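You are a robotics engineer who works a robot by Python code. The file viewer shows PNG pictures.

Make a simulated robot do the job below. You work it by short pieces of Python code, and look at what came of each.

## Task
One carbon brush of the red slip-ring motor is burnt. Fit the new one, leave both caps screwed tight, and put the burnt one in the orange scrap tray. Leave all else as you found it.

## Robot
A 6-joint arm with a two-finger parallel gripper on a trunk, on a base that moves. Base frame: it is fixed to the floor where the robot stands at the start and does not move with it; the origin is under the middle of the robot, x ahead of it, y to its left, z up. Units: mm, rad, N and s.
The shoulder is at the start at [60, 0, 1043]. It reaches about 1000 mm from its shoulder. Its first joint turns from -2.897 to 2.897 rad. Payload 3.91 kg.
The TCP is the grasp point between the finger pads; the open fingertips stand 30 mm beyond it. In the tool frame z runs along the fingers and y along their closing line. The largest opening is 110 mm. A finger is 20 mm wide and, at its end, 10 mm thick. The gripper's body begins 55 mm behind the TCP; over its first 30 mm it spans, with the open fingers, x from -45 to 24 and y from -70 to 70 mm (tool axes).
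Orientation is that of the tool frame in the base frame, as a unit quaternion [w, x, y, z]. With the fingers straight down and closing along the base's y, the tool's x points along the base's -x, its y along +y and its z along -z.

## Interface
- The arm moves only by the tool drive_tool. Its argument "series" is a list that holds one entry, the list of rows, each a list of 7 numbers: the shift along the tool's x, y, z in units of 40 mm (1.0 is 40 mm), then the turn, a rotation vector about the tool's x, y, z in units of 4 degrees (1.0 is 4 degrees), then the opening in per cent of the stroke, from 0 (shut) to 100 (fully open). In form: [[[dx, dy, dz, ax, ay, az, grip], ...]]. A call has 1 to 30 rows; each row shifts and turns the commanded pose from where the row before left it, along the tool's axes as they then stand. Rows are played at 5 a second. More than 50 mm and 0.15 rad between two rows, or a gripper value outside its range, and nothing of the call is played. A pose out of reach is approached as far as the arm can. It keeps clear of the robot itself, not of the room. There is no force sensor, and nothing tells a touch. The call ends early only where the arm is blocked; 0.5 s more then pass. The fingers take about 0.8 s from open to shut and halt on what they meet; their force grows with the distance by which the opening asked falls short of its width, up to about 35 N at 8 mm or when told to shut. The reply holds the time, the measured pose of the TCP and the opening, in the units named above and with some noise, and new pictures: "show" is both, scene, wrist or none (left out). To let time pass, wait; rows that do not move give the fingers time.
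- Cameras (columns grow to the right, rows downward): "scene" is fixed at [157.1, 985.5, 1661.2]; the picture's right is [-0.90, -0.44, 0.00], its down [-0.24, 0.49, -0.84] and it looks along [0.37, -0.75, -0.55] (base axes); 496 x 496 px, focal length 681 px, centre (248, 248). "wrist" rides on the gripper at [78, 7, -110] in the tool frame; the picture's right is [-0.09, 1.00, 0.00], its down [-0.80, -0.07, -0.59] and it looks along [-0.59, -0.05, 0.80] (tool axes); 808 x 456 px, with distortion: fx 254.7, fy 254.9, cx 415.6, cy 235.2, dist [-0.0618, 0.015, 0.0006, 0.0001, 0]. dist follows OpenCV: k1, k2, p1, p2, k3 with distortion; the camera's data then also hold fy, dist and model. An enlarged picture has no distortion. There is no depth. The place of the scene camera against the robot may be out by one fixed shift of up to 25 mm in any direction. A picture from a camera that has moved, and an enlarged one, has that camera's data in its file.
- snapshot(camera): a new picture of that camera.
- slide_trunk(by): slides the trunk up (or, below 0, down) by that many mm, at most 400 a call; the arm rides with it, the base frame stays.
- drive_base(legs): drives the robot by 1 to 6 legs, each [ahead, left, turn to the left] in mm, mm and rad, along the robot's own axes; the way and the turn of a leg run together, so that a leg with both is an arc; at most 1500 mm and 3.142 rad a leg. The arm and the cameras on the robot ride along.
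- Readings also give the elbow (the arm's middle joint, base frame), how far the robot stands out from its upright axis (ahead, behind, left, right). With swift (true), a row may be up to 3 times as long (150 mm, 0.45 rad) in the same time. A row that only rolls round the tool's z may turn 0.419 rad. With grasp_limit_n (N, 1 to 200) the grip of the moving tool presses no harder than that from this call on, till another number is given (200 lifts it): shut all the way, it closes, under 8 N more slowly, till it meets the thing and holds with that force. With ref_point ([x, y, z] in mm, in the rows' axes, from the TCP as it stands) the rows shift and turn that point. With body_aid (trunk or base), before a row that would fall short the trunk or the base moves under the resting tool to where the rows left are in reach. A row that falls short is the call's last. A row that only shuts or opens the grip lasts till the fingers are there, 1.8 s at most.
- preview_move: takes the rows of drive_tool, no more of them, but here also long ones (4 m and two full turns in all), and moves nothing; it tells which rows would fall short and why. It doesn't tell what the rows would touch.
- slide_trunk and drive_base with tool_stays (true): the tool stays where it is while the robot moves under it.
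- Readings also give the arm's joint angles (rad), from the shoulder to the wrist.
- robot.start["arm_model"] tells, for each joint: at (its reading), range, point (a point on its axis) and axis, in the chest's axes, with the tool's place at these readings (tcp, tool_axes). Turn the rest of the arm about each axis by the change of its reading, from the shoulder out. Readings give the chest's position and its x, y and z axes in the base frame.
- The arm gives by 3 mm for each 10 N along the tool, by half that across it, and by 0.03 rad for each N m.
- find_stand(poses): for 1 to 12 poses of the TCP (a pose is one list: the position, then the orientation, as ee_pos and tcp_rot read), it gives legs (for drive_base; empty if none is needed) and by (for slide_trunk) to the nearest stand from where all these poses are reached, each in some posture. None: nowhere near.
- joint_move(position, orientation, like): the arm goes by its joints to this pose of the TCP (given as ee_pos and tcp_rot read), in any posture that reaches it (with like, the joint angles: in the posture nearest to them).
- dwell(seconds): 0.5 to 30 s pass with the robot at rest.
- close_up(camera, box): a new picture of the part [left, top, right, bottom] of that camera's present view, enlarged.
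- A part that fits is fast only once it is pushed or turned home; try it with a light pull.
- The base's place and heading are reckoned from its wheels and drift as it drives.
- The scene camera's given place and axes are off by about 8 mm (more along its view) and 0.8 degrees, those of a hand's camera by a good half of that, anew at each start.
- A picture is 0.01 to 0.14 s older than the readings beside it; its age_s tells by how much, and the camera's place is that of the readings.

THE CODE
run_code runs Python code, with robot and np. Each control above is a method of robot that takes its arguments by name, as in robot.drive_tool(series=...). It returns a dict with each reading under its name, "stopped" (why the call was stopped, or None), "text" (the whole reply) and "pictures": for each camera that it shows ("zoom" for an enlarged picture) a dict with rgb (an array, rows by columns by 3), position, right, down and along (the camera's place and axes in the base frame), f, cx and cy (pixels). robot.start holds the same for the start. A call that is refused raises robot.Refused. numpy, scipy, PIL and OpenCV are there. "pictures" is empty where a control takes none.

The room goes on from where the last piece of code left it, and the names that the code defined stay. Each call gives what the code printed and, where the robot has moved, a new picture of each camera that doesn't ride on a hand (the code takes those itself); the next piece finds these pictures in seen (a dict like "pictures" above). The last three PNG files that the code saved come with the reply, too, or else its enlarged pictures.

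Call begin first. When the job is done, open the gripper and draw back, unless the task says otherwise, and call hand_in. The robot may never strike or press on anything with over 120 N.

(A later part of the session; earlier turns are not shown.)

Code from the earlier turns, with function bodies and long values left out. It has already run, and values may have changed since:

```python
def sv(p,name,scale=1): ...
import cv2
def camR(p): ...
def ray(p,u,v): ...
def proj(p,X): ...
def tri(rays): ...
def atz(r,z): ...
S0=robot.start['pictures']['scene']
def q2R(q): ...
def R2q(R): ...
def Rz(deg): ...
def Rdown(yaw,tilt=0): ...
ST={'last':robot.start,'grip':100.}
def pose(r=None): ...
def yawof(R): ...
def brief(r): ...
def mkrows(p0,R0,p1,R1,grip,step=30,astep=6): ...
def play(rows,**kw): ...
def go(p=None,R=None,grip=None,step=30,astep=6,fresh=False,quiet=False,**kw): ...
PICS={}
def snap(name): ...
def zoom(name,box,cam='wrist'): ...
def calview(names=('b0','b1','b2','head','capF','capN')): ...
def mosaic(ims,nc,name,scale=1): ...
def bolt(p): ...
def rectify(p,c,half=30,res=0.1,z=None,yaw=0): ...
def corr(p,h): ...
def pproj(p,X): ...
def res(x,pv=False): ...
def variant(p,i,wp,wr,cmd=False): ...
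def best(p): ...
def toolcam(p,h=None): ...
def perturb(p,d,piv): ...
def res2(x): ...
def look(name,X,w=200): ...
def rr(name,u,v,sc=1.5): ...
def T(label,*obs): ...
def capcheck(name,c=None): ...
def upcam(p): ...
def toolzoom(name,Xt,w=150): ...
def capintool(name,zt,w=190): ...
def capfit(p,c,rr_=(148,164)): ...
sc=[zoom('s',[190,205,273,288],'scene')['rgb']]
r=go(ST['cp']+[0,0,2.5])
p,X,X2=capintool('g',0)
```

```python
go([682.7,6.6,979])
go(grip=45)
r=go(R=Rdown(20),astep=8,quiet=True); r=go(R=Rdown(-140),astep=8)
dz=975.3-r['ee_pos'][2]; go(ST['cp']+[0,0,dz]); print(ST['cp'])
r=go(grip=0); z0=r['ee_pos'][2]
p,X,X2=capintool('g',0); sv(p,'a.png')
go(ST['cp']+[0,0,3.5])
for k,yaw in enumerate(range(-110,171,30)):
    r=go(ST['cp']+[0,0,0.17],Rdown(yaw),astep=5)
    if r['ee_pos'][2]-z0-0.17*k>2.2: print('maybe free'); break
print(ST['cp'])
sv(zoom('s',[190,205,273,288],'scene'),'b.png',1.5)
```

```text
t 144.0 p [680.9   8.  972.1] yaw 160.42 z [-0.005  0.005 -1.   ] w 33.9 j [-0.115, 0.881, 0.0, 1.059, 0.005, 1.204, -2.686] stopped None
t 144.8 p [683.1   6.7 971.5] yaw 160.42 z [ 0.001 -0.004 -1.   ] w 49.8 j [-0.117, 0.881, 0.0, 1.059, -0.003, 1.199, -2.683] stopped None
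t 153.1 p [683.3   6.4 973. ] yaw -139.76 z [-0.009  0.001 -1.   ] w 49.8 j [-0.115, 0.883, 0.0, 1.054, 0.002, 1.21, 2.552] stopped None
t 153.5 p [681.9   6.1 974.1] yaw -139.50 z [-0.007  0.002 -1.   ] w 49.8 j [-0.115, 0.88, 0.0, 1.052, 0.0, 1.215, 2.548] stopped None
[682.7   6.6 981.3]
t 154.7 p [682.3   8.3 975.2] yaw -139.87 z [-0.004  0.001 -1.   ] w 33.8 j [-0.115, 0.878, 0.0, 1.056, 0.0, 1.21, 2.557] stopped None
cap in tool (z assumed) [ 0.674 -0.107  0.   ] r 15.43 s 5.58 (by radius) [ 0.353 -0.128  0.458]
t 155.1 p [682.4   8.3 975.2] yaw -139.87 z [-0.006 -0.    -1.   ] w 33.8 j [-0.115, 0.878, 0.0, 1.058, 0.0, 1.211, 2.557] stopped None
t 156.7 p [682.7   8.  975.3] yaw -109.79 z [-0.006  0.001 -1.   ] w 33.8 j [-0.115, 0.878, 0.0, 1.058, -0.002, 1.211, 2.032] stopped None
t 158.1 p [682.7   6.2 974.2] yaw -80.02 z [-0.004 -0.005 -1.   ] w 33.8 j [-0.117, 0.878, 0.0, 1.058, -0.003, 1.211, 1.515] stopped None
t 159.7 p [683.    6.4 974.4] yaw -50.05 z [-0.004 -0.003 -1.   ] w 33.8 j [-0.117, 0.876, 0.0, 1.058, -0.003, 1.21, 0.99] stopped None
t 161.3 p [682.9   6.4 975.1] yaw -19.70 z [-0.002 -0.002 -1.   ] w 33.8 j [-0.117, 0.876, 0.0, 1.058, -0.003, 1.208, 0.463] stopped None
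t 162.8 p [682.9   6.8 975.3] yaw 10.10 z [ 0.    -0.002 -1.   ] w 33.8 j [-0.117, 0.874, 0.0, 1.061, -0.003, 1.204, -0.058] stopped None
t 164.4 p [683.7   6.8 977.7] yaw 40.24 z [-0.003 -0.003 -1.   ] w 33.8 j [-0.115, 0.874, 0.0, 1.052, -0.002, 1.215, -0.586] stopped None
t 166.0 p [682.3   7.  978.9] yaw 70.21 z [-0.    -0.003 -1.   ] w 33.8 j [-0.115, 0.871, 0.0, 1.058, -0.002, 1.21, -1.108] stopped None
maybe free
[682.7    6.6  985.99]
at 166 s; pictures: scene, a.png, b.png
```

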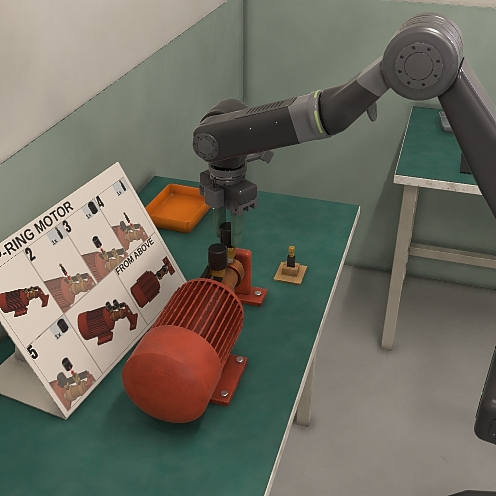

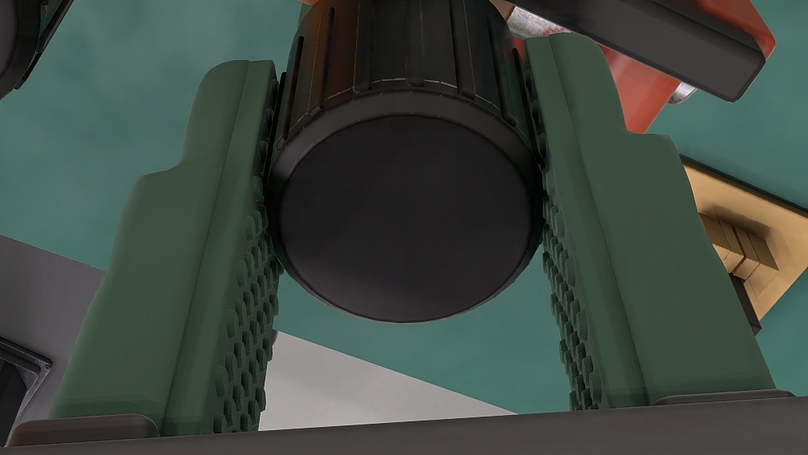

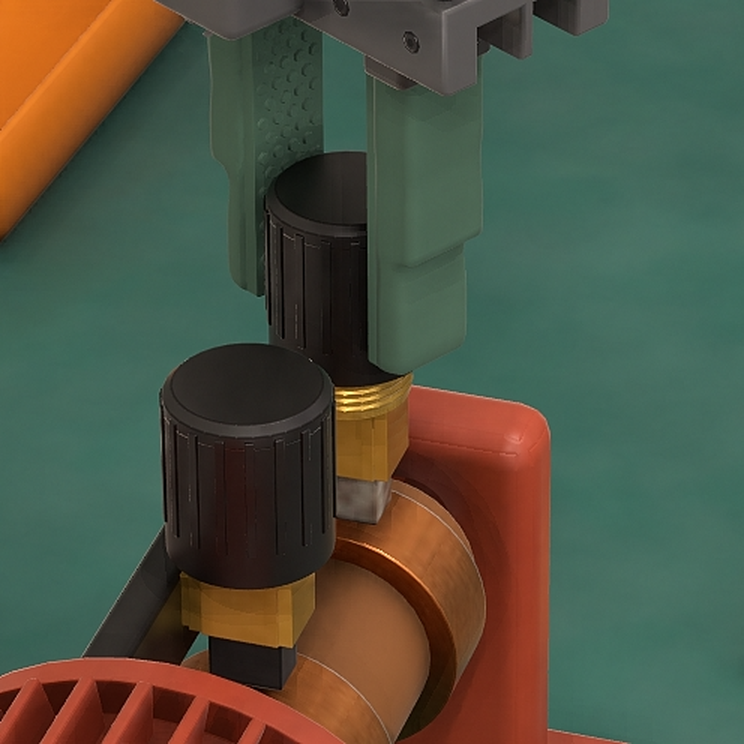

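```python
ST['cp']=np.array([682.7,6.6,979.0])
go([682.7,6.6,1000],step=4)
go([682.7,6.6,1030],step=8)
go(R=Rdown(10),astep=8)
p,X,X2=capintool('g',0); sv(p,'a.png')
sv(zoom('s',[190,195,273,278],'scene'),'b.png',2)
```

```text
t 167.4 p [683.2   6.8 998.7] yaw 70.05 z [-0.001 -0.006 -1.   ] w 33.8 j [-0.117, 0.852, 0.0, 1.033, -0.003, 1.253, -1.105] stopped None
t 168.6 p [ 683.3    6.2 1029.6] yaw 70.05 z [-0.001 -0.006 -1.   ] w 33.8 j [-0.115, 0.82, 0.0, 1.002, -0.003, 1.318, -1.107] stopped None
t 170.8 p [ 683.4    6.5 1030. ] yaw 10.10 z [-0.004 -0.002 -1.   ] w 33.8 j [-0.115, 0.822, 0.0, 0.997, -0.002, 1.325, -0.059] stopped None
cap in tool (z assumed) [ 0.649 -0.11   0.   ] r 15.50 s 5.20 (by radius) [ 0.642 -0.11   0.01 ]
at 171 s; pictures: scene, a.png, b.png
```

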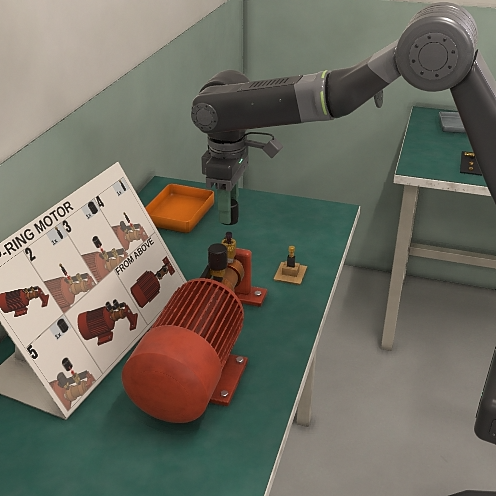

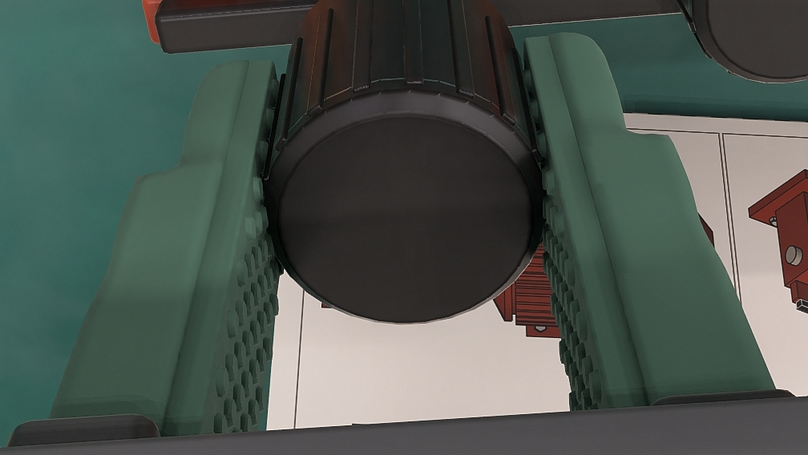

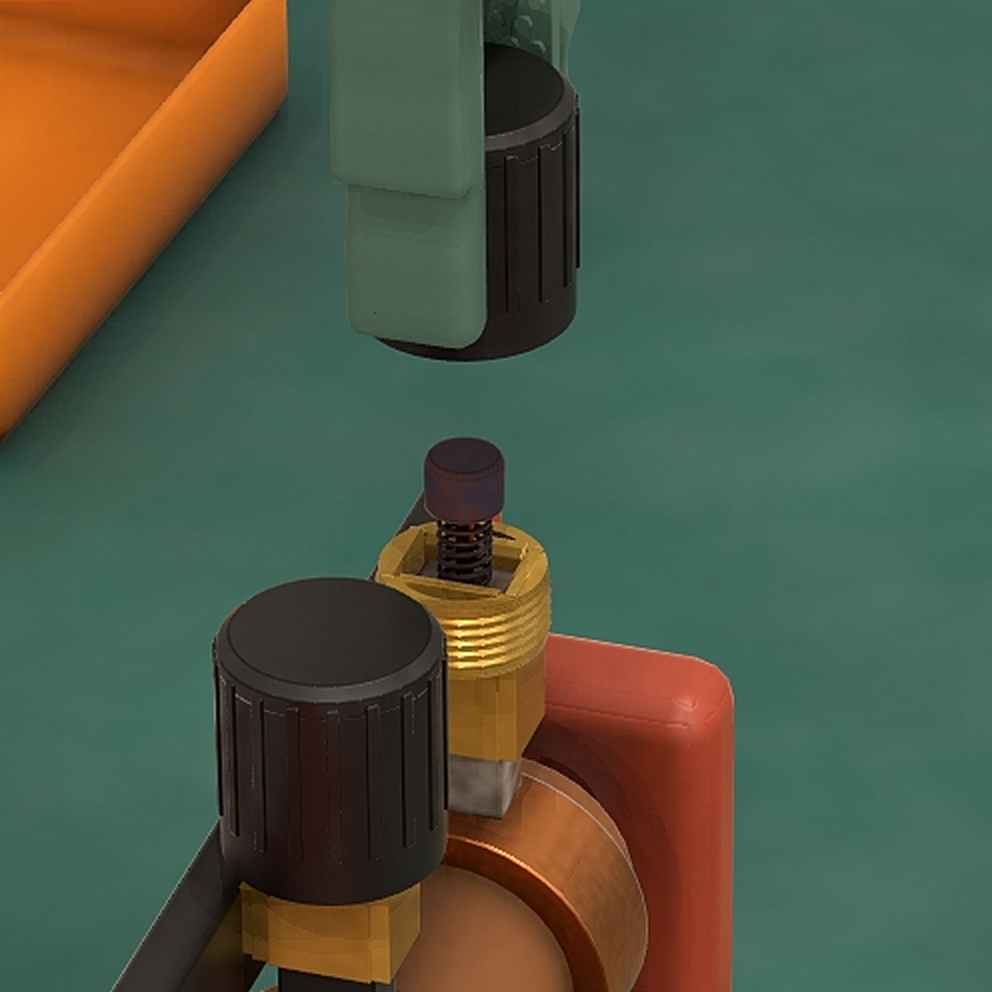

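```python
go([690,-120,1030],quiet=True)
go([700,-250,950],quiet=True)
go([700,-250,835],step=20)
for z in (826,822,820,818,816):
    r=go([700,-250,z])
    if z-r['ee_pos'][2]<-1.2: break
sv(snap('tmp'),'a.png')
sv(zoom('s',[230,170,313,253],'scene'),'b.png',1.5)
```

```text
t 176.4 p [ 700.5 -250.5  833.7] yaw 10.10 z [-0.004 -0.    -1.   ] w 33.8 j [0.278, 1.199, 0.0, 0.834, -0.002, 1.108, -0.454] stopped None
t 177.1 p [ 699.6 -250.5  823.7] yaw 10.10 z [-0.002 -0.    -1.   ] w 33.8 j [0.278, 1.213, 0.0, 0.834, -0.002, 1.094, -0.454] stopped None
t 177.6 p [ 700.6 -250.7  820.2] yaw 10.10 z [-0.004 -0.    -1.   ] w 33.8 j [0.278, 1.218, 0.0, 0.836, -0.002, 1.089, -0.456] stopped None
t 178.1 p [ 700.  -250.6  819.1] yaw 10.10 z [-0.004 -0.    -1.   ] w 33.8 j [0.278, 1.222, 0.0, 0.831, -0.002, 1.089, -0.456] stopped None
t 178.7 p [ 700.6 -250.6  817.5] yaw 10.10 z [-0.002 -0.002 -1.   ] w 33.8 j [0.278, 1.223, 0.0, 0.833, -0.003, 1.086, -0.454] stopped None
t 179.1 p [ 700.5 -250.5  817.5] yaw 10.10 z [-0.002 -0.002 -1.   ] w 33.8 j [0.278, 1.223, 0.0, 0.831, -0.002, 1.086, -0.454] stopped None
at 179 s; pictures: scene, a.png, b.png
```

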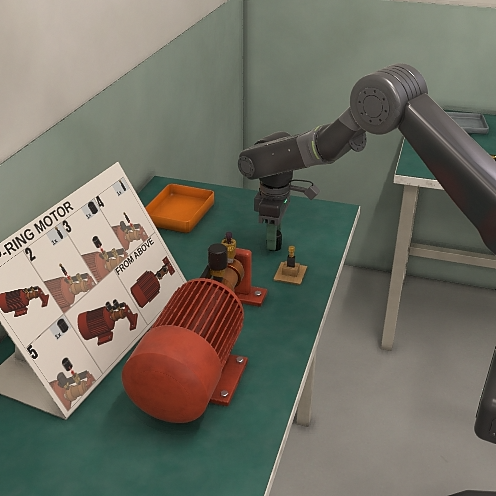

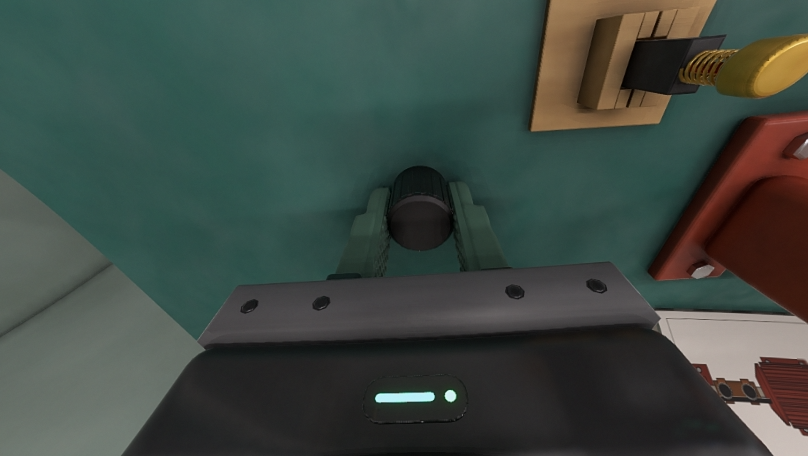

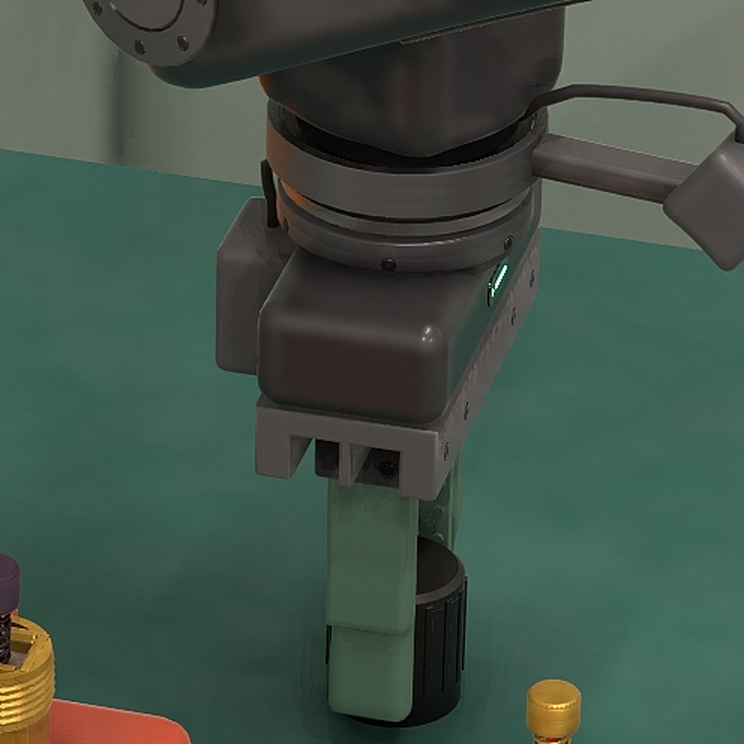

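```python
go([700,-250,818]); go(grip=50)
go([700,-250,880],step=15)
sv(snap('tmp'),'c.png')
go([690,-200,1030],quiet=True)
go([680,0,1030],grip=35,quiet=True)
go([682.5,7,1010])
sv(look('h1',[682.3,7.3,945],135),'a.png',1.5)
go([682.5,7,1015],Rdown(100),astep=8)
sv(look('h2',[682.3,7.3,945],135),'b.png',1.5)
```

```text
t 179.5 p [ 700.5 -250.5  817.5] yaw 10.10 z [-0.002 -0.002 -1.   ] w 33.8 j [0.278, 1.223, 0.0, 0.831, -0.002, 1.086, -0.454] stopped None
t 180.3 p [ 699.  -250.2  816.3] yaw 10.10 z [-0.004 -0.    -1.   ] w 54.5 j [0.278, 1.223, 0.0, 0.834, -0.002, 1.084, -0.456] stopped None
t 181.7 p [ 700.9 -251.2  879. ] yaw 10.10 z [-0.002 -0.    -1.   ] w 54.5 j [0.278, 1.134, 0.0, 0.826, -0.002, 1.182, -0.454] stopped None
t 186.1 p [ 682.3    6.7 1009. ] yaw 10.10 z [-0.004 -0.002 -1.   ] w 38.5 j [-0.117, 0.84, 0.0, 1.019, -0.002, 1.285, -0.061] stopped None
t 188.9 p [ 684.4    8.8 1014.2] yaw 100.14 z [-0.007 -0.002 -1.   ] w 38.5 j [-0.119, 0.84, 0.0, 1.009, -0.003, 1.299, -1.628] stopped None
at 189 s; pictures: scene, c.png, a.png, b.png
```

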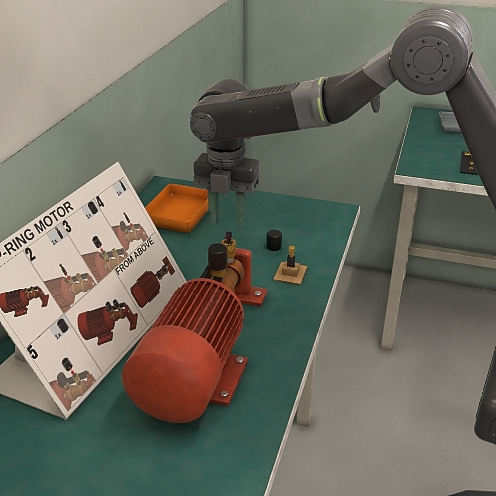

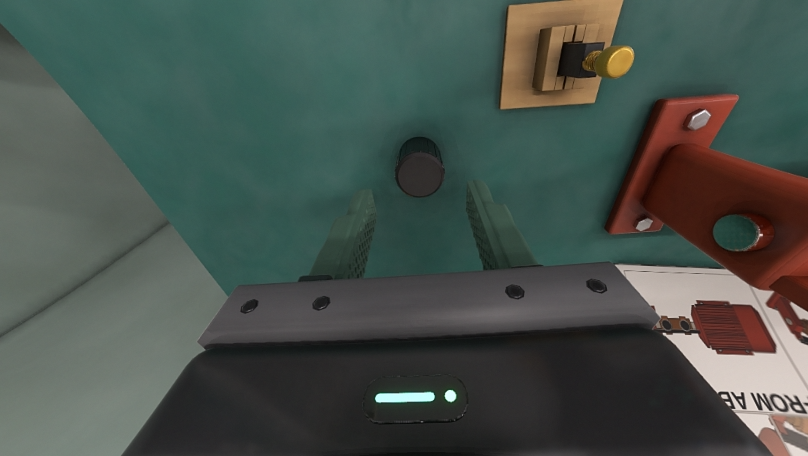

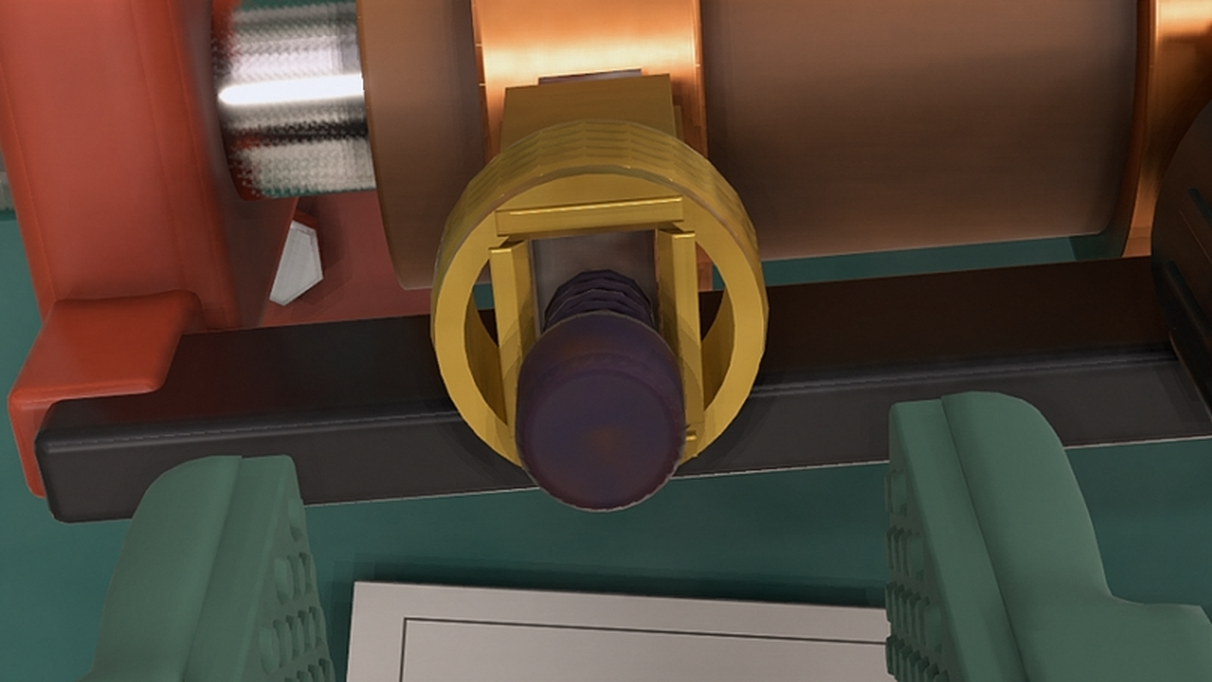

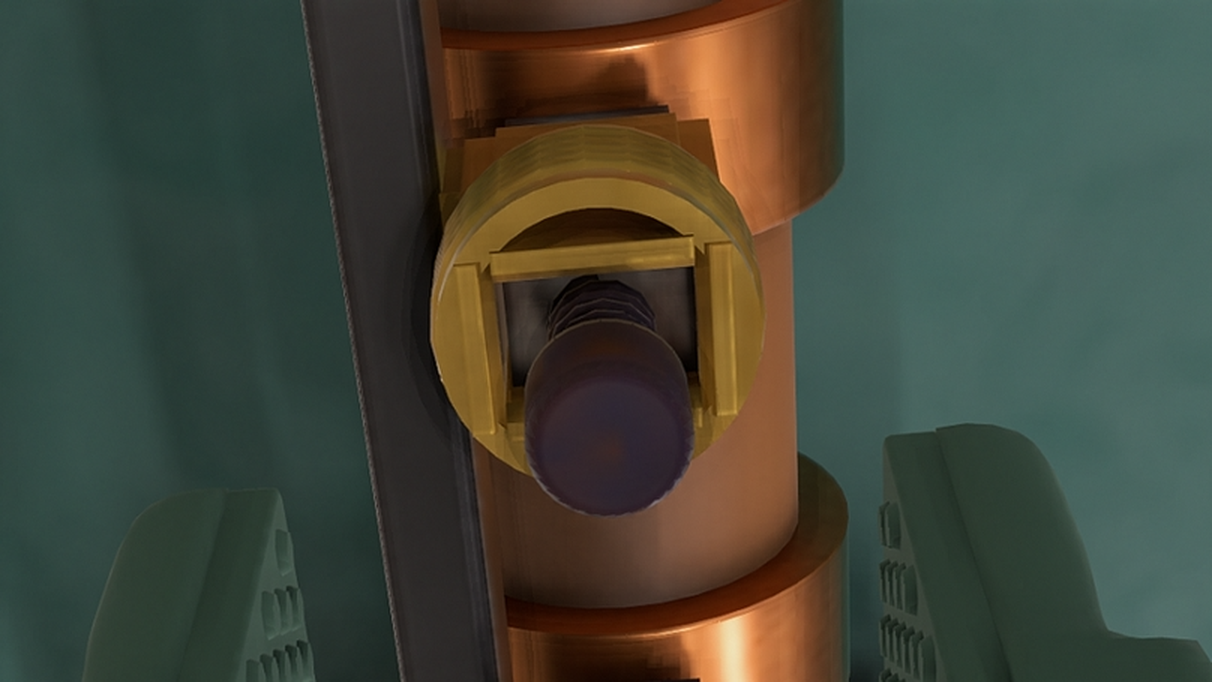

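```python
bh=T('burnt head top',('h1',601,438),('h2',611,446))
# h1: top=-x', right=+y' ; h2: top=-y', right=-x'
T('lead-in -x, -y end',('h1',496,213),('h2',730,245))
T('lead-in -x, +y end',('h1',682,199),('h2',736,414))
T('lead-in -y, -x end',('h1',492,251),('h2',692,240))
ims=[]
for n in ('h1','h2'):
    im=rectify(best(PICS[n]),[682.3,7.3,943],20,0.05,yaw=10)
    for k in range(0,800,100): 
        cv2.line(im,(k,0),(k,799),(0,255,255) if k==400 else (90,90,90),1); cv2.line(im,(0,k),(799,k),(0,255,255) if k==400 else (90,90,90),1)
    ims.append(im)
mosaic(ims,2,'a.png')
```

```text
burnt head top [682.283   7.133 962.376] [0.55 0.55]
lead-in -x, -y end [672.942  -1.969 942.512] [0.6 0.6]
lead-in -x, +y end [670.568  12.703 942.361] [0.53 0.53]
lead-in -y, -x end [676.083  -2.115 942.528] [0.57 0.57]
at 189 s; pictures: a.png
```

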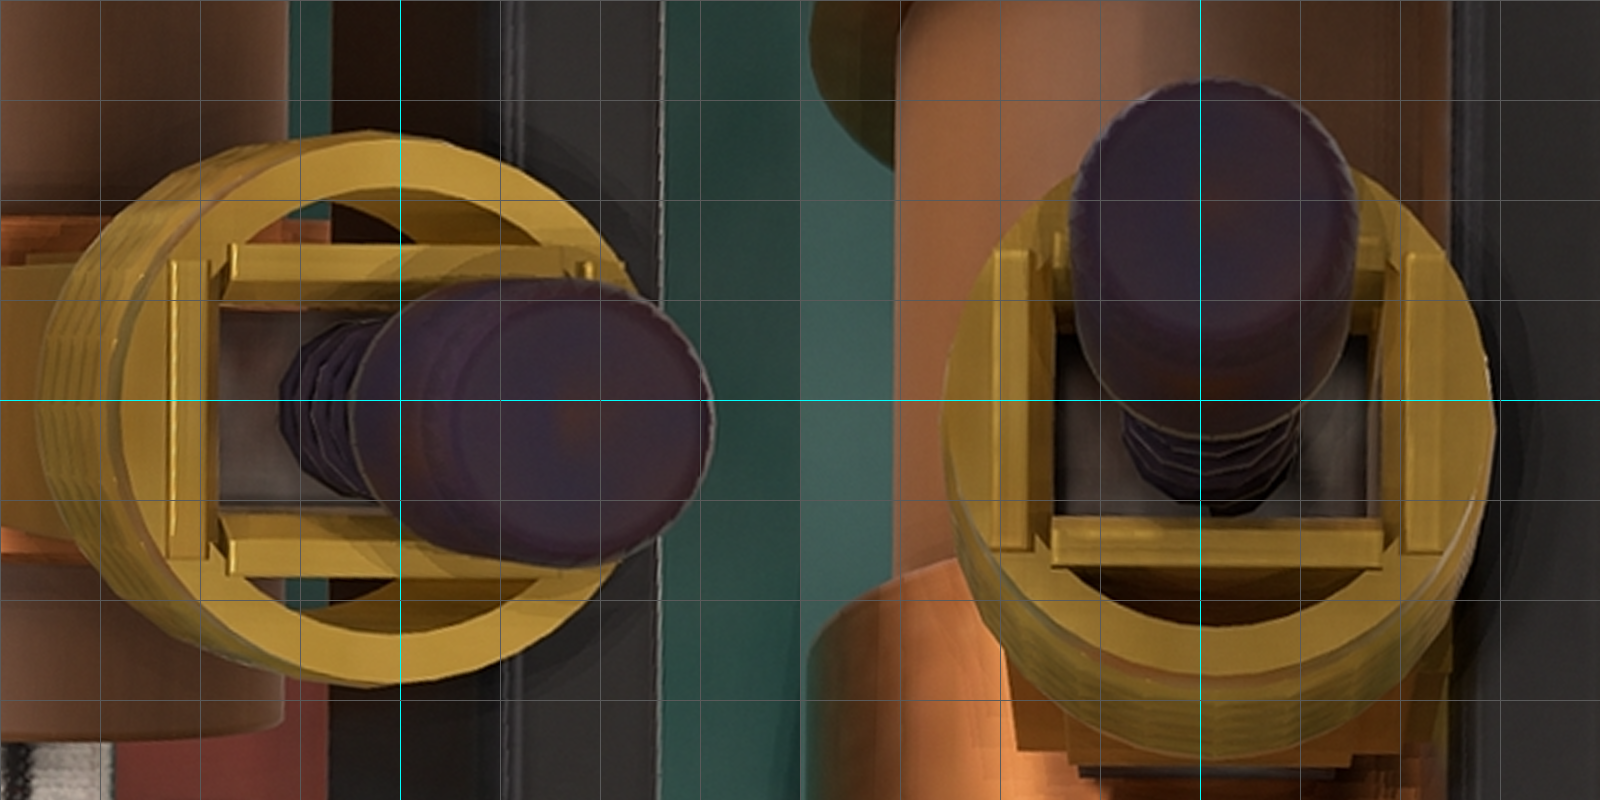

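```python
go([682.4,7.1,1010],Rdown(10),grip=25,astep=8)
go([682.4,7.1,978],step=8)
def rectool(p,zt,half=20,res=0.05,c=(0,0)):
    im=rectify(upcam(p),[-c[0],c[1],-zt],half,res); n=im.shape[0]
    for k in range(0,n,int(5/res)):
        col=(0,255,255) if k==n//2 else (90,90,90)
        cv2.line(im,(k,0),(k,n-1),col,1); cv2.line(im,(0,k),(n-1,k),col,1)
    return im
p=toolzoom('b1',[0,0,25],135); z=pose()[0][2]
mosaic([rectool(p,z-962.4),rectool(p,z-942.5)],2,'a.png'); sv(p,'b.png')
```

```text
t 191.6 p [ 682.7    7.1 1008. ] yaw 10.10 z [-0.008 -0.001 -1.   ] w 27.8 j [-0.117, 0.843, 0.0, 1.018, 0.002, 1.286, -0.059] stopped None
t 193.0 p [683.1   7.4 976.5] yaw 10.33 z [-0.008  0.001 -1.   ] w 27.8 j [-0.117, 0.878, 0.0, 1.047, 0.002, 1.222, -0.065] stopped None
at 193 s; pictures: scene, a.png, b.png
```

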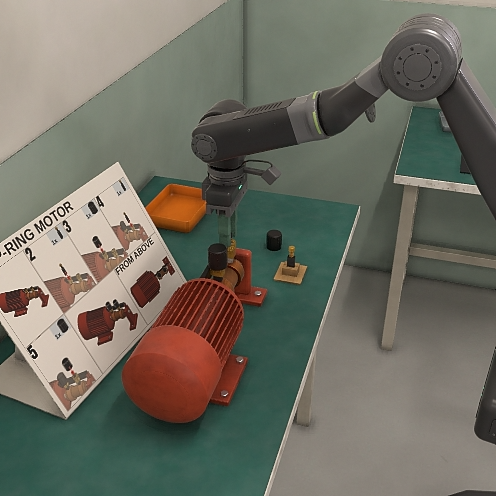

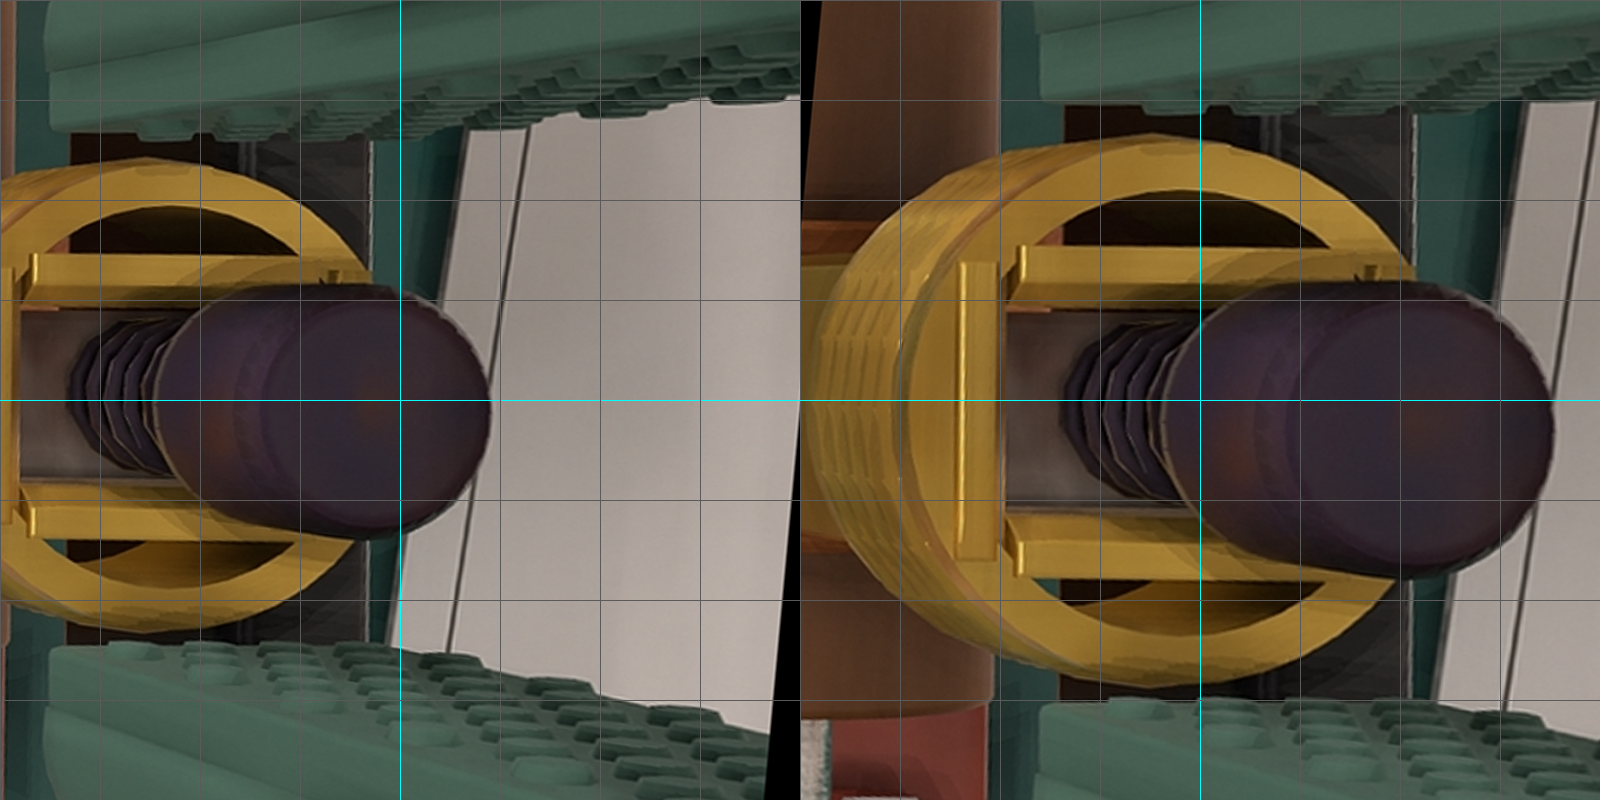

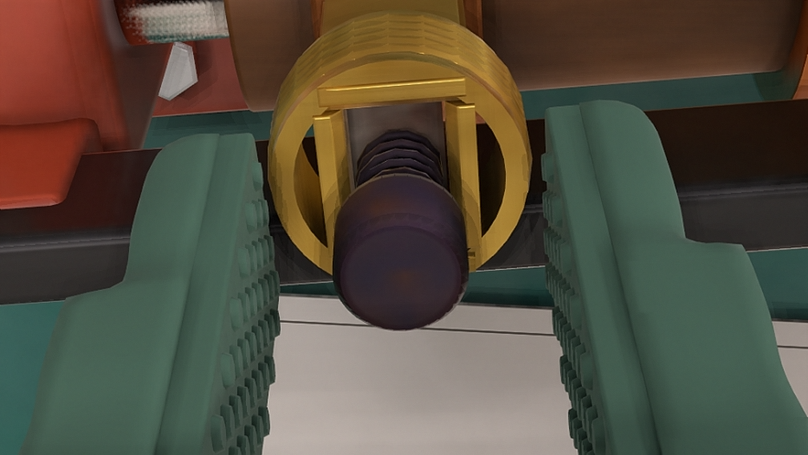

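```python
go(ST['cp']+Rz(10)@np.array([-0.8,-0.5,0]))
go(grip=0,grasp_limit_n=25)
ims=[toolzoom('e0',[0,0,40],135)['rgb']]
print(ST['cp'])
for dz,n in ((6,'e1'),(32,'e2'),(14,'e3')):
    r=go(ST['cp']+[0,0,dz],step=4); ims.append(toolzoom(n,[0,0,50],135)['rgb'])
    if ST['cp'][2]-r['ee_pos'][2]>5: print('held back'); break
mosaic(ims,2,'a.png')
sv(zoom('s',[190,195,273,278],'scene'),'b.png',2)
```

```text
t 193.5 p [682.4   7.2 976.6] yaw 10.33 z [-0.008  0.001 -1.   ] w 27.8 j [-0.115, 0.878, 0.0, 1.051, 0.002, 1.22, -0.066] stopped None
t 195.4 p [682.1   7.2 977. ] yaw 10.44 z [-0.004  0.002 -1.   ] w 11.5 j [-0.115, 0.874, 0.0, 1.054, 0.002, 1.213, -0.066] stopped None
[681.699   6.469 978.   ]
t 196.0 p [681.9   6.8 982.2] yaw 10.44 z [-0.002 -0.    -1.   ] w 11.5 j [-0.117, 0.866, 0.0, 1.054, 0.0, 1.22, -0.063] stopped None
t 198.0 p [ 682.1    7.5 1013.5] yaw 10.44 z [-0.004  0.002 -1.   ] w 11.5 j [-0.117, 0.836, 0.0, 1.016, 0.0, 1.292, -0.065] stopped None
t 199.3 p [ 681.7    7.1 1028.6] yaw 10.44 z [-0.004  0.002 -1.   ] w 11.5 j [-0.117, 0.822, 0.0, 0.998, 0.0, 1.321, -0.065] stopped None
at 199 s; pictures: scene, a.png, b.png
```

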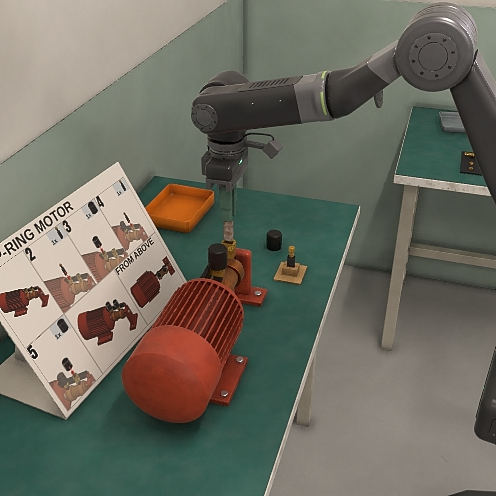

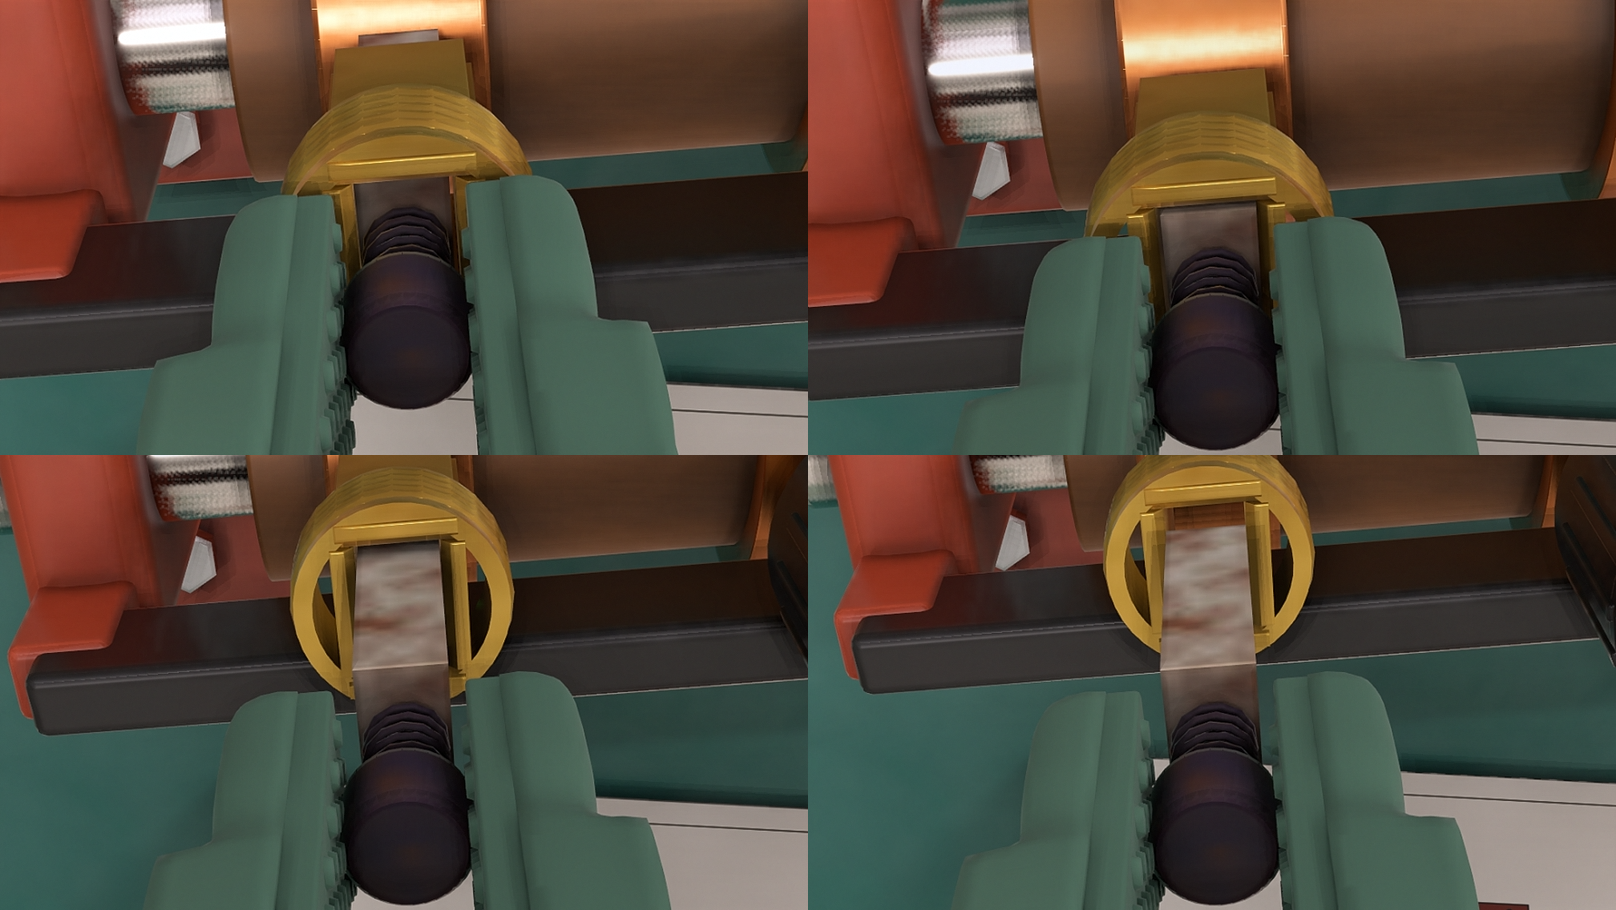

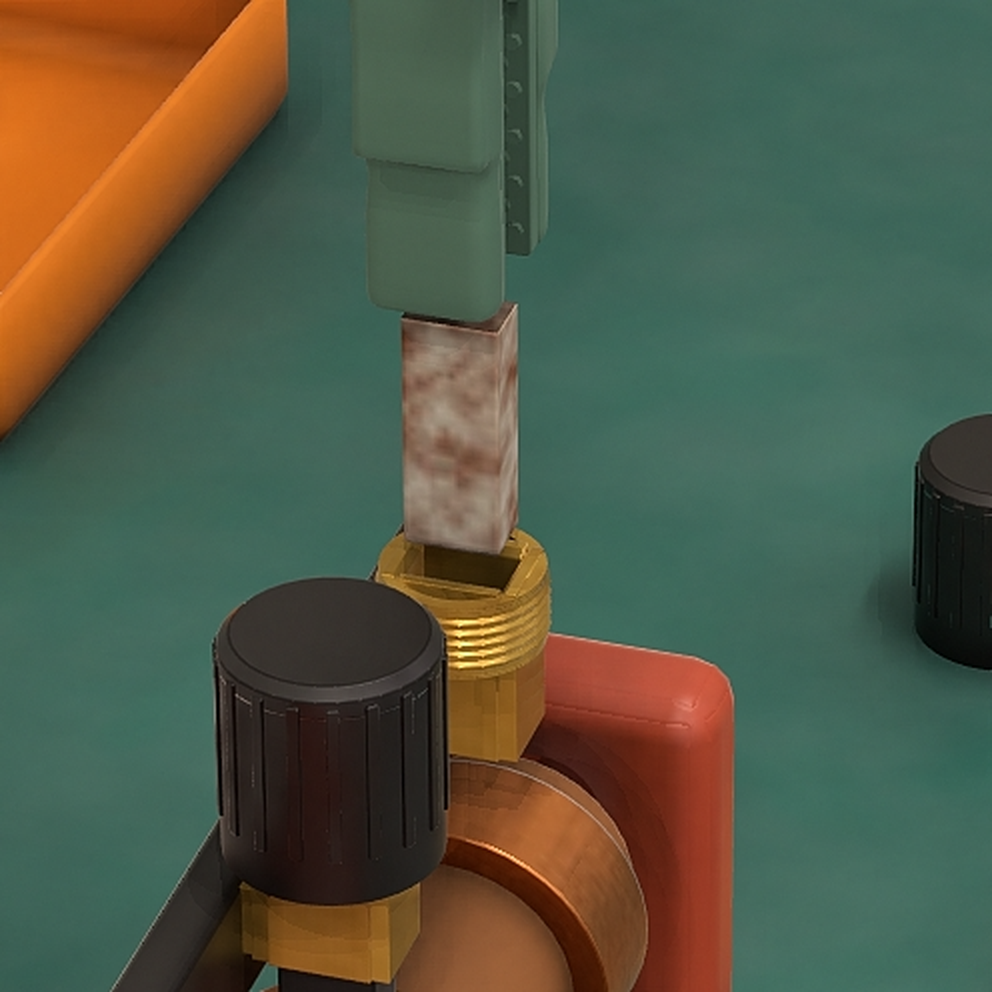

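```python
PICS['sref']=PICS['s']; ST['ref_cp']=ST['cp'].copy()
go(ST['cp']+[0,0,35],quiet=True)
go([670,-150,1060],quiet=True)
go([645,-335,980],quiet=True)
go([645,-335,875],step=20)
for z in (866,863,861.5,860,858.5,857):
    r=go([645,-335,z])
    if z-r['ee_pos'][2]<-0.7: break
sv(toolzoom('tmp',[0,0,50],135),'a.png')
c=proj(S0,[645,-335,820])[0]
sv(zoom('s',[c[0]-42,c[1]-42,c[0]+41,c[1]+41],'scene'),'b.png',1.5)
```

```text
t 205.5 p [ 646.1 -334.1  872.6] yaw 10.44 z [-0.004  0.002 -1.   ] w 11.5 j [0.421, 1.115, 0.0, 0.89, 0.0, 1.136, -0.602] stopped None
t 206.3 p [ 646.3 -334.7  863. ] yaw 10.44 z [-0.004  0.002 -1.   ] w 11.5 j [0.422, 1.129, 0.0, 0.89, 0.0, 1.122, -0.602] stopped None
t 206.8 p [ 647.1 -334.5  862. ] yaw 10.44 z [-0.004  0.002 -1.   ] w 11.5 j [0.422, 1.133, 0.0, 0.888, 0.0, 1.121, -0.602] stopped None
t 207.3 p [ 646.  -334.   860.5] yaw 10.44 z [-0.004  0.002 -1.   ] w 11.5 j [0.422, 1.134, 0.0, 0.89, 0.0, 1.119, -0.602] stopped None
t 208.0 p [ 647.  -335.8  858.7] yaw 10.44 z [-0.004  0.002 -1.   ] w 11.5 j [0.422, 1.134, 0.0, 0.892, 0.0, 1.115, -0.602] stopped None
t 208.2 p [ 647.1 -335.8  858.6] yaw 10.44 z [-0.004  0.002 -1.   ] w 11.5 j [0.422, 1.134, 0.0, 0.892, 0.0, 1.115, -0.602] stopped None
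t 208.6 p [ 647.3 -335.9  858.5] yaw 10.44 z [-0.004  0.002 -1.   ] w 11.5 j [0.422, 1.138, 0.0, 0.887, 0.0, 1.119, -0.602] stopped None
at 209 s; pictures: scene, a.png, b.png
```

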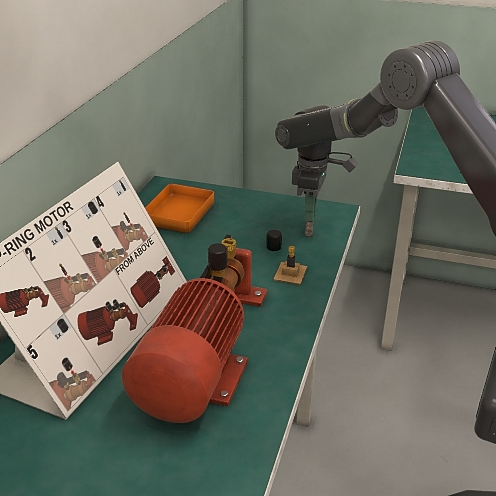

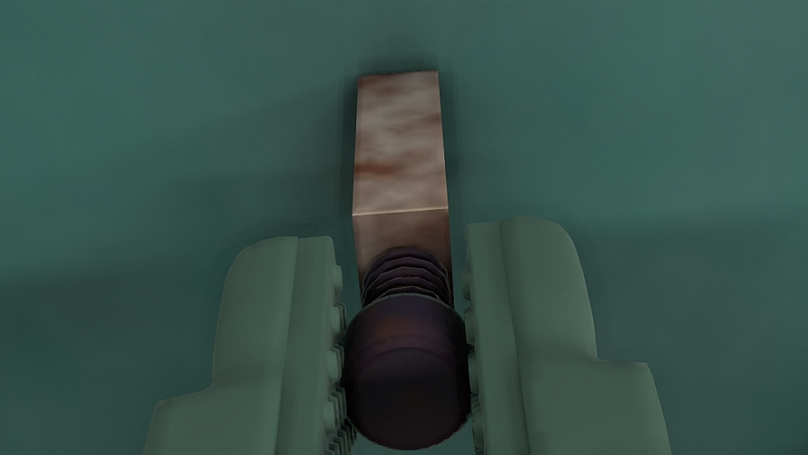

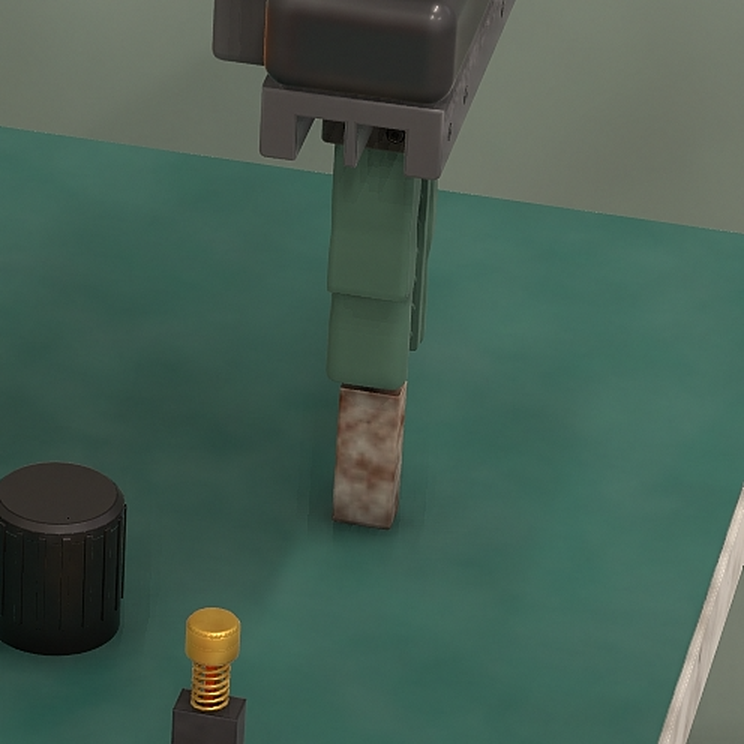

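```python
go([645,-335,860.2])
go(grip=8); go(grip=14); go(grip=25)
robot.dwell(seconds=0.6)
ims=[toolzoom('tmp',[0,0,40],135)['rgb']]
go([645,-335,920],step=10)
ims.append(look('bp',[646,-335,820],135)['rgb'])
mosaic(ims,2,'c.png')
go([621,-165,920],quiet=True)
go([621,-165,900])
p=toolzoom('b1',[0,0,60],135); z=pose()[0][2]
mosaic([rectool(p,z-850),rectool(p,z-826.5)],2,'a.png')
```

```text
t 209.0 p [ 646.2 -334.6  858.4] yaw 10.44 z [-0.004  0.004 -1.   ] w 11.5 j [0.422, 1.138, 0.0, 0.885, 0.0, 1.121, -0.602] stopped None
t 209.7 p [ 646.3 -335.1  858.4] yaw 10.44 z [-0.004  0.004 -1.   ] w 11.8 j [0.422, 1.138, 0.0, 0.887, 0.002, 1.121, -0.604] stopped None
t 210.9 p [ 646.8 -336.8  859.8] yaw 10.44 z [-0.004 -0.    -1.   ] w 14.9 j [0.422, 1.136, 0.0, 0.887, -0.002, 1.119, -0.6] stopped None
t 211.7 p [ 646.7 -336.5  859.5] yaw 10.44 z [-0.004  0.002 -1.   ] w 28.1 j [0.422, 1.138, 0.0, 0.887, -0.002, 1.121, -0.6] stopped None
t 214.0 p [ 647.5 -334.   920.5] yaw 10.44 z [-0.004  0.002 -1.   ] w 28.1 j [0.421, 1.059, 0.0, 0.86, -0.002, 1.223, -0.599] stopped None
t 216.4 p [ 621.3 -164.5  901.9] yaw 10.21 z [-0.006  0.001 -1.   ] w 28.1 j [0.173, 0.906, 0.0, 1.248, 0.0, 0.991, -0.353] stopped None
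at 216 s; pictures: scene, c.png, a.png
```

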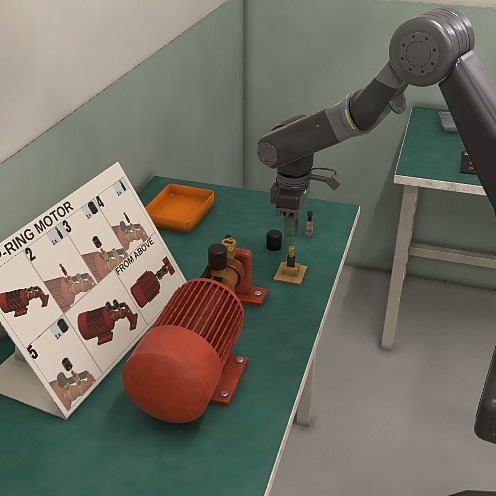

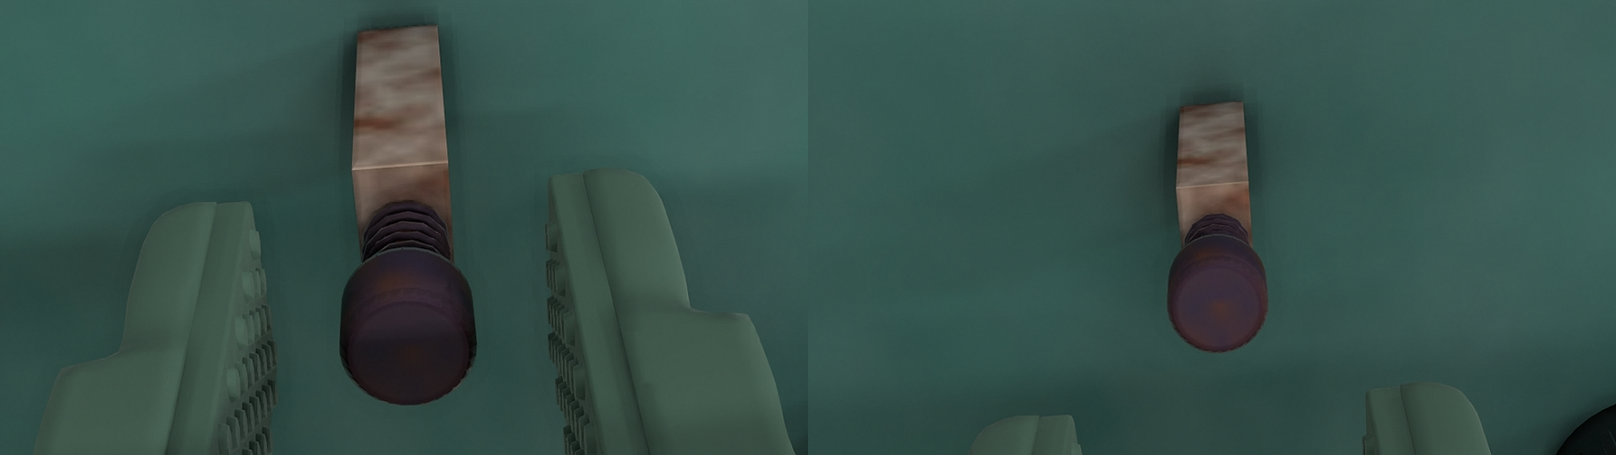

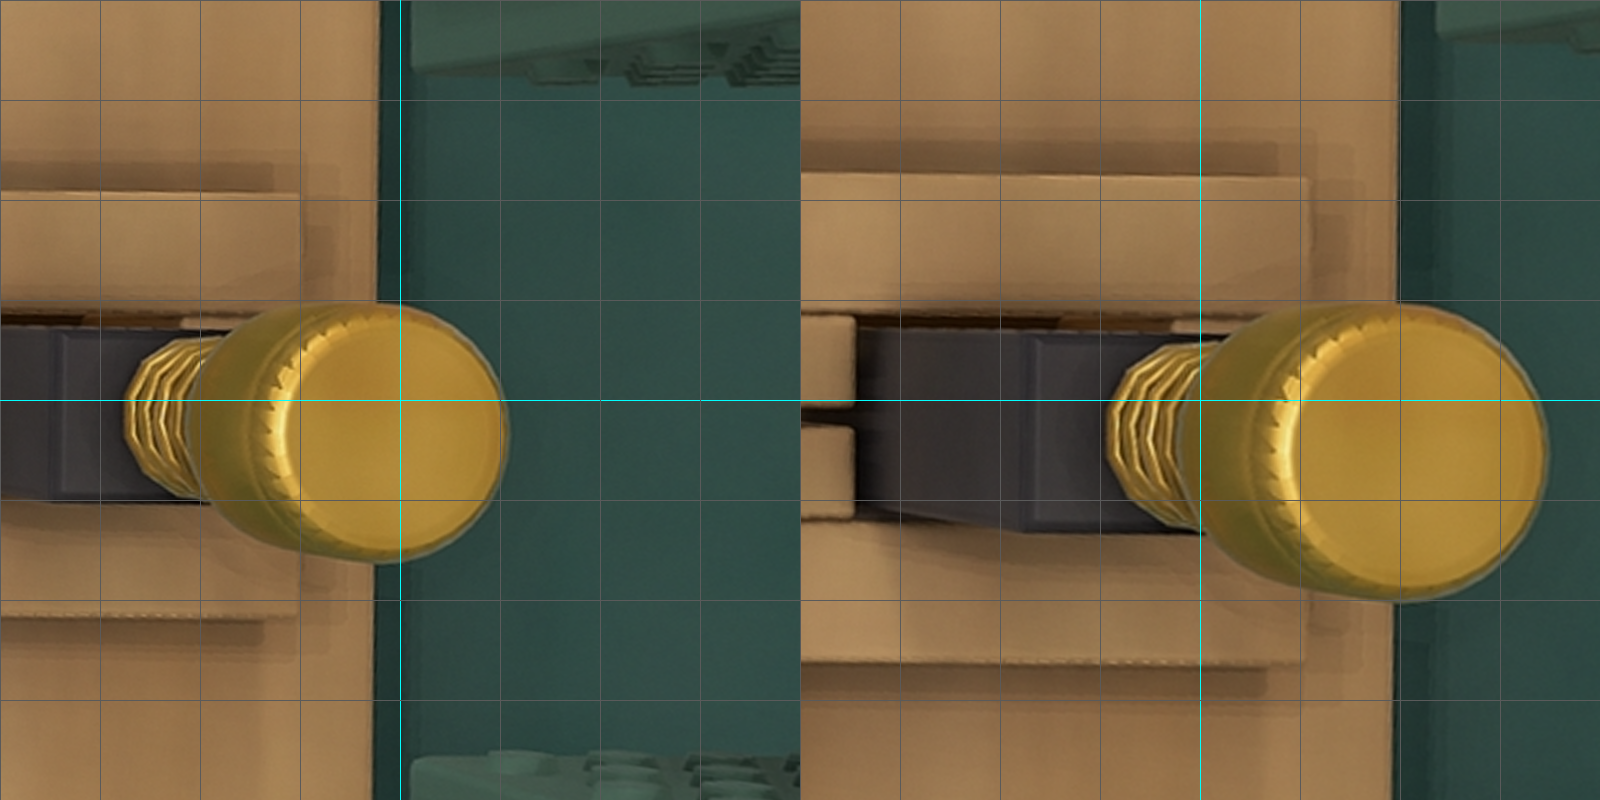

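```python
c=ST['cp']+Rz(10)@np.array([-0.3,-1.5,0])
go([c[0],c[1],864],Rdown(9.6),step=8)
p=toolzoom('b1',[0,0,30],135); z=pose()[0][2]
mosaic([rectool(p,z-850),rectool(p,z-826.5)],2,'a.png')
```

```text
t 217.9 p [ 622.1 -167.   864.2] yaw 9.76 z [-0.006 -0.001 -1.   ] w 28.1 j [0.176, 0.969, 0.0, 1.253, 0.0, 0.925, -0.347] stopped None
at 218 s; pictures: scene, a.png
```

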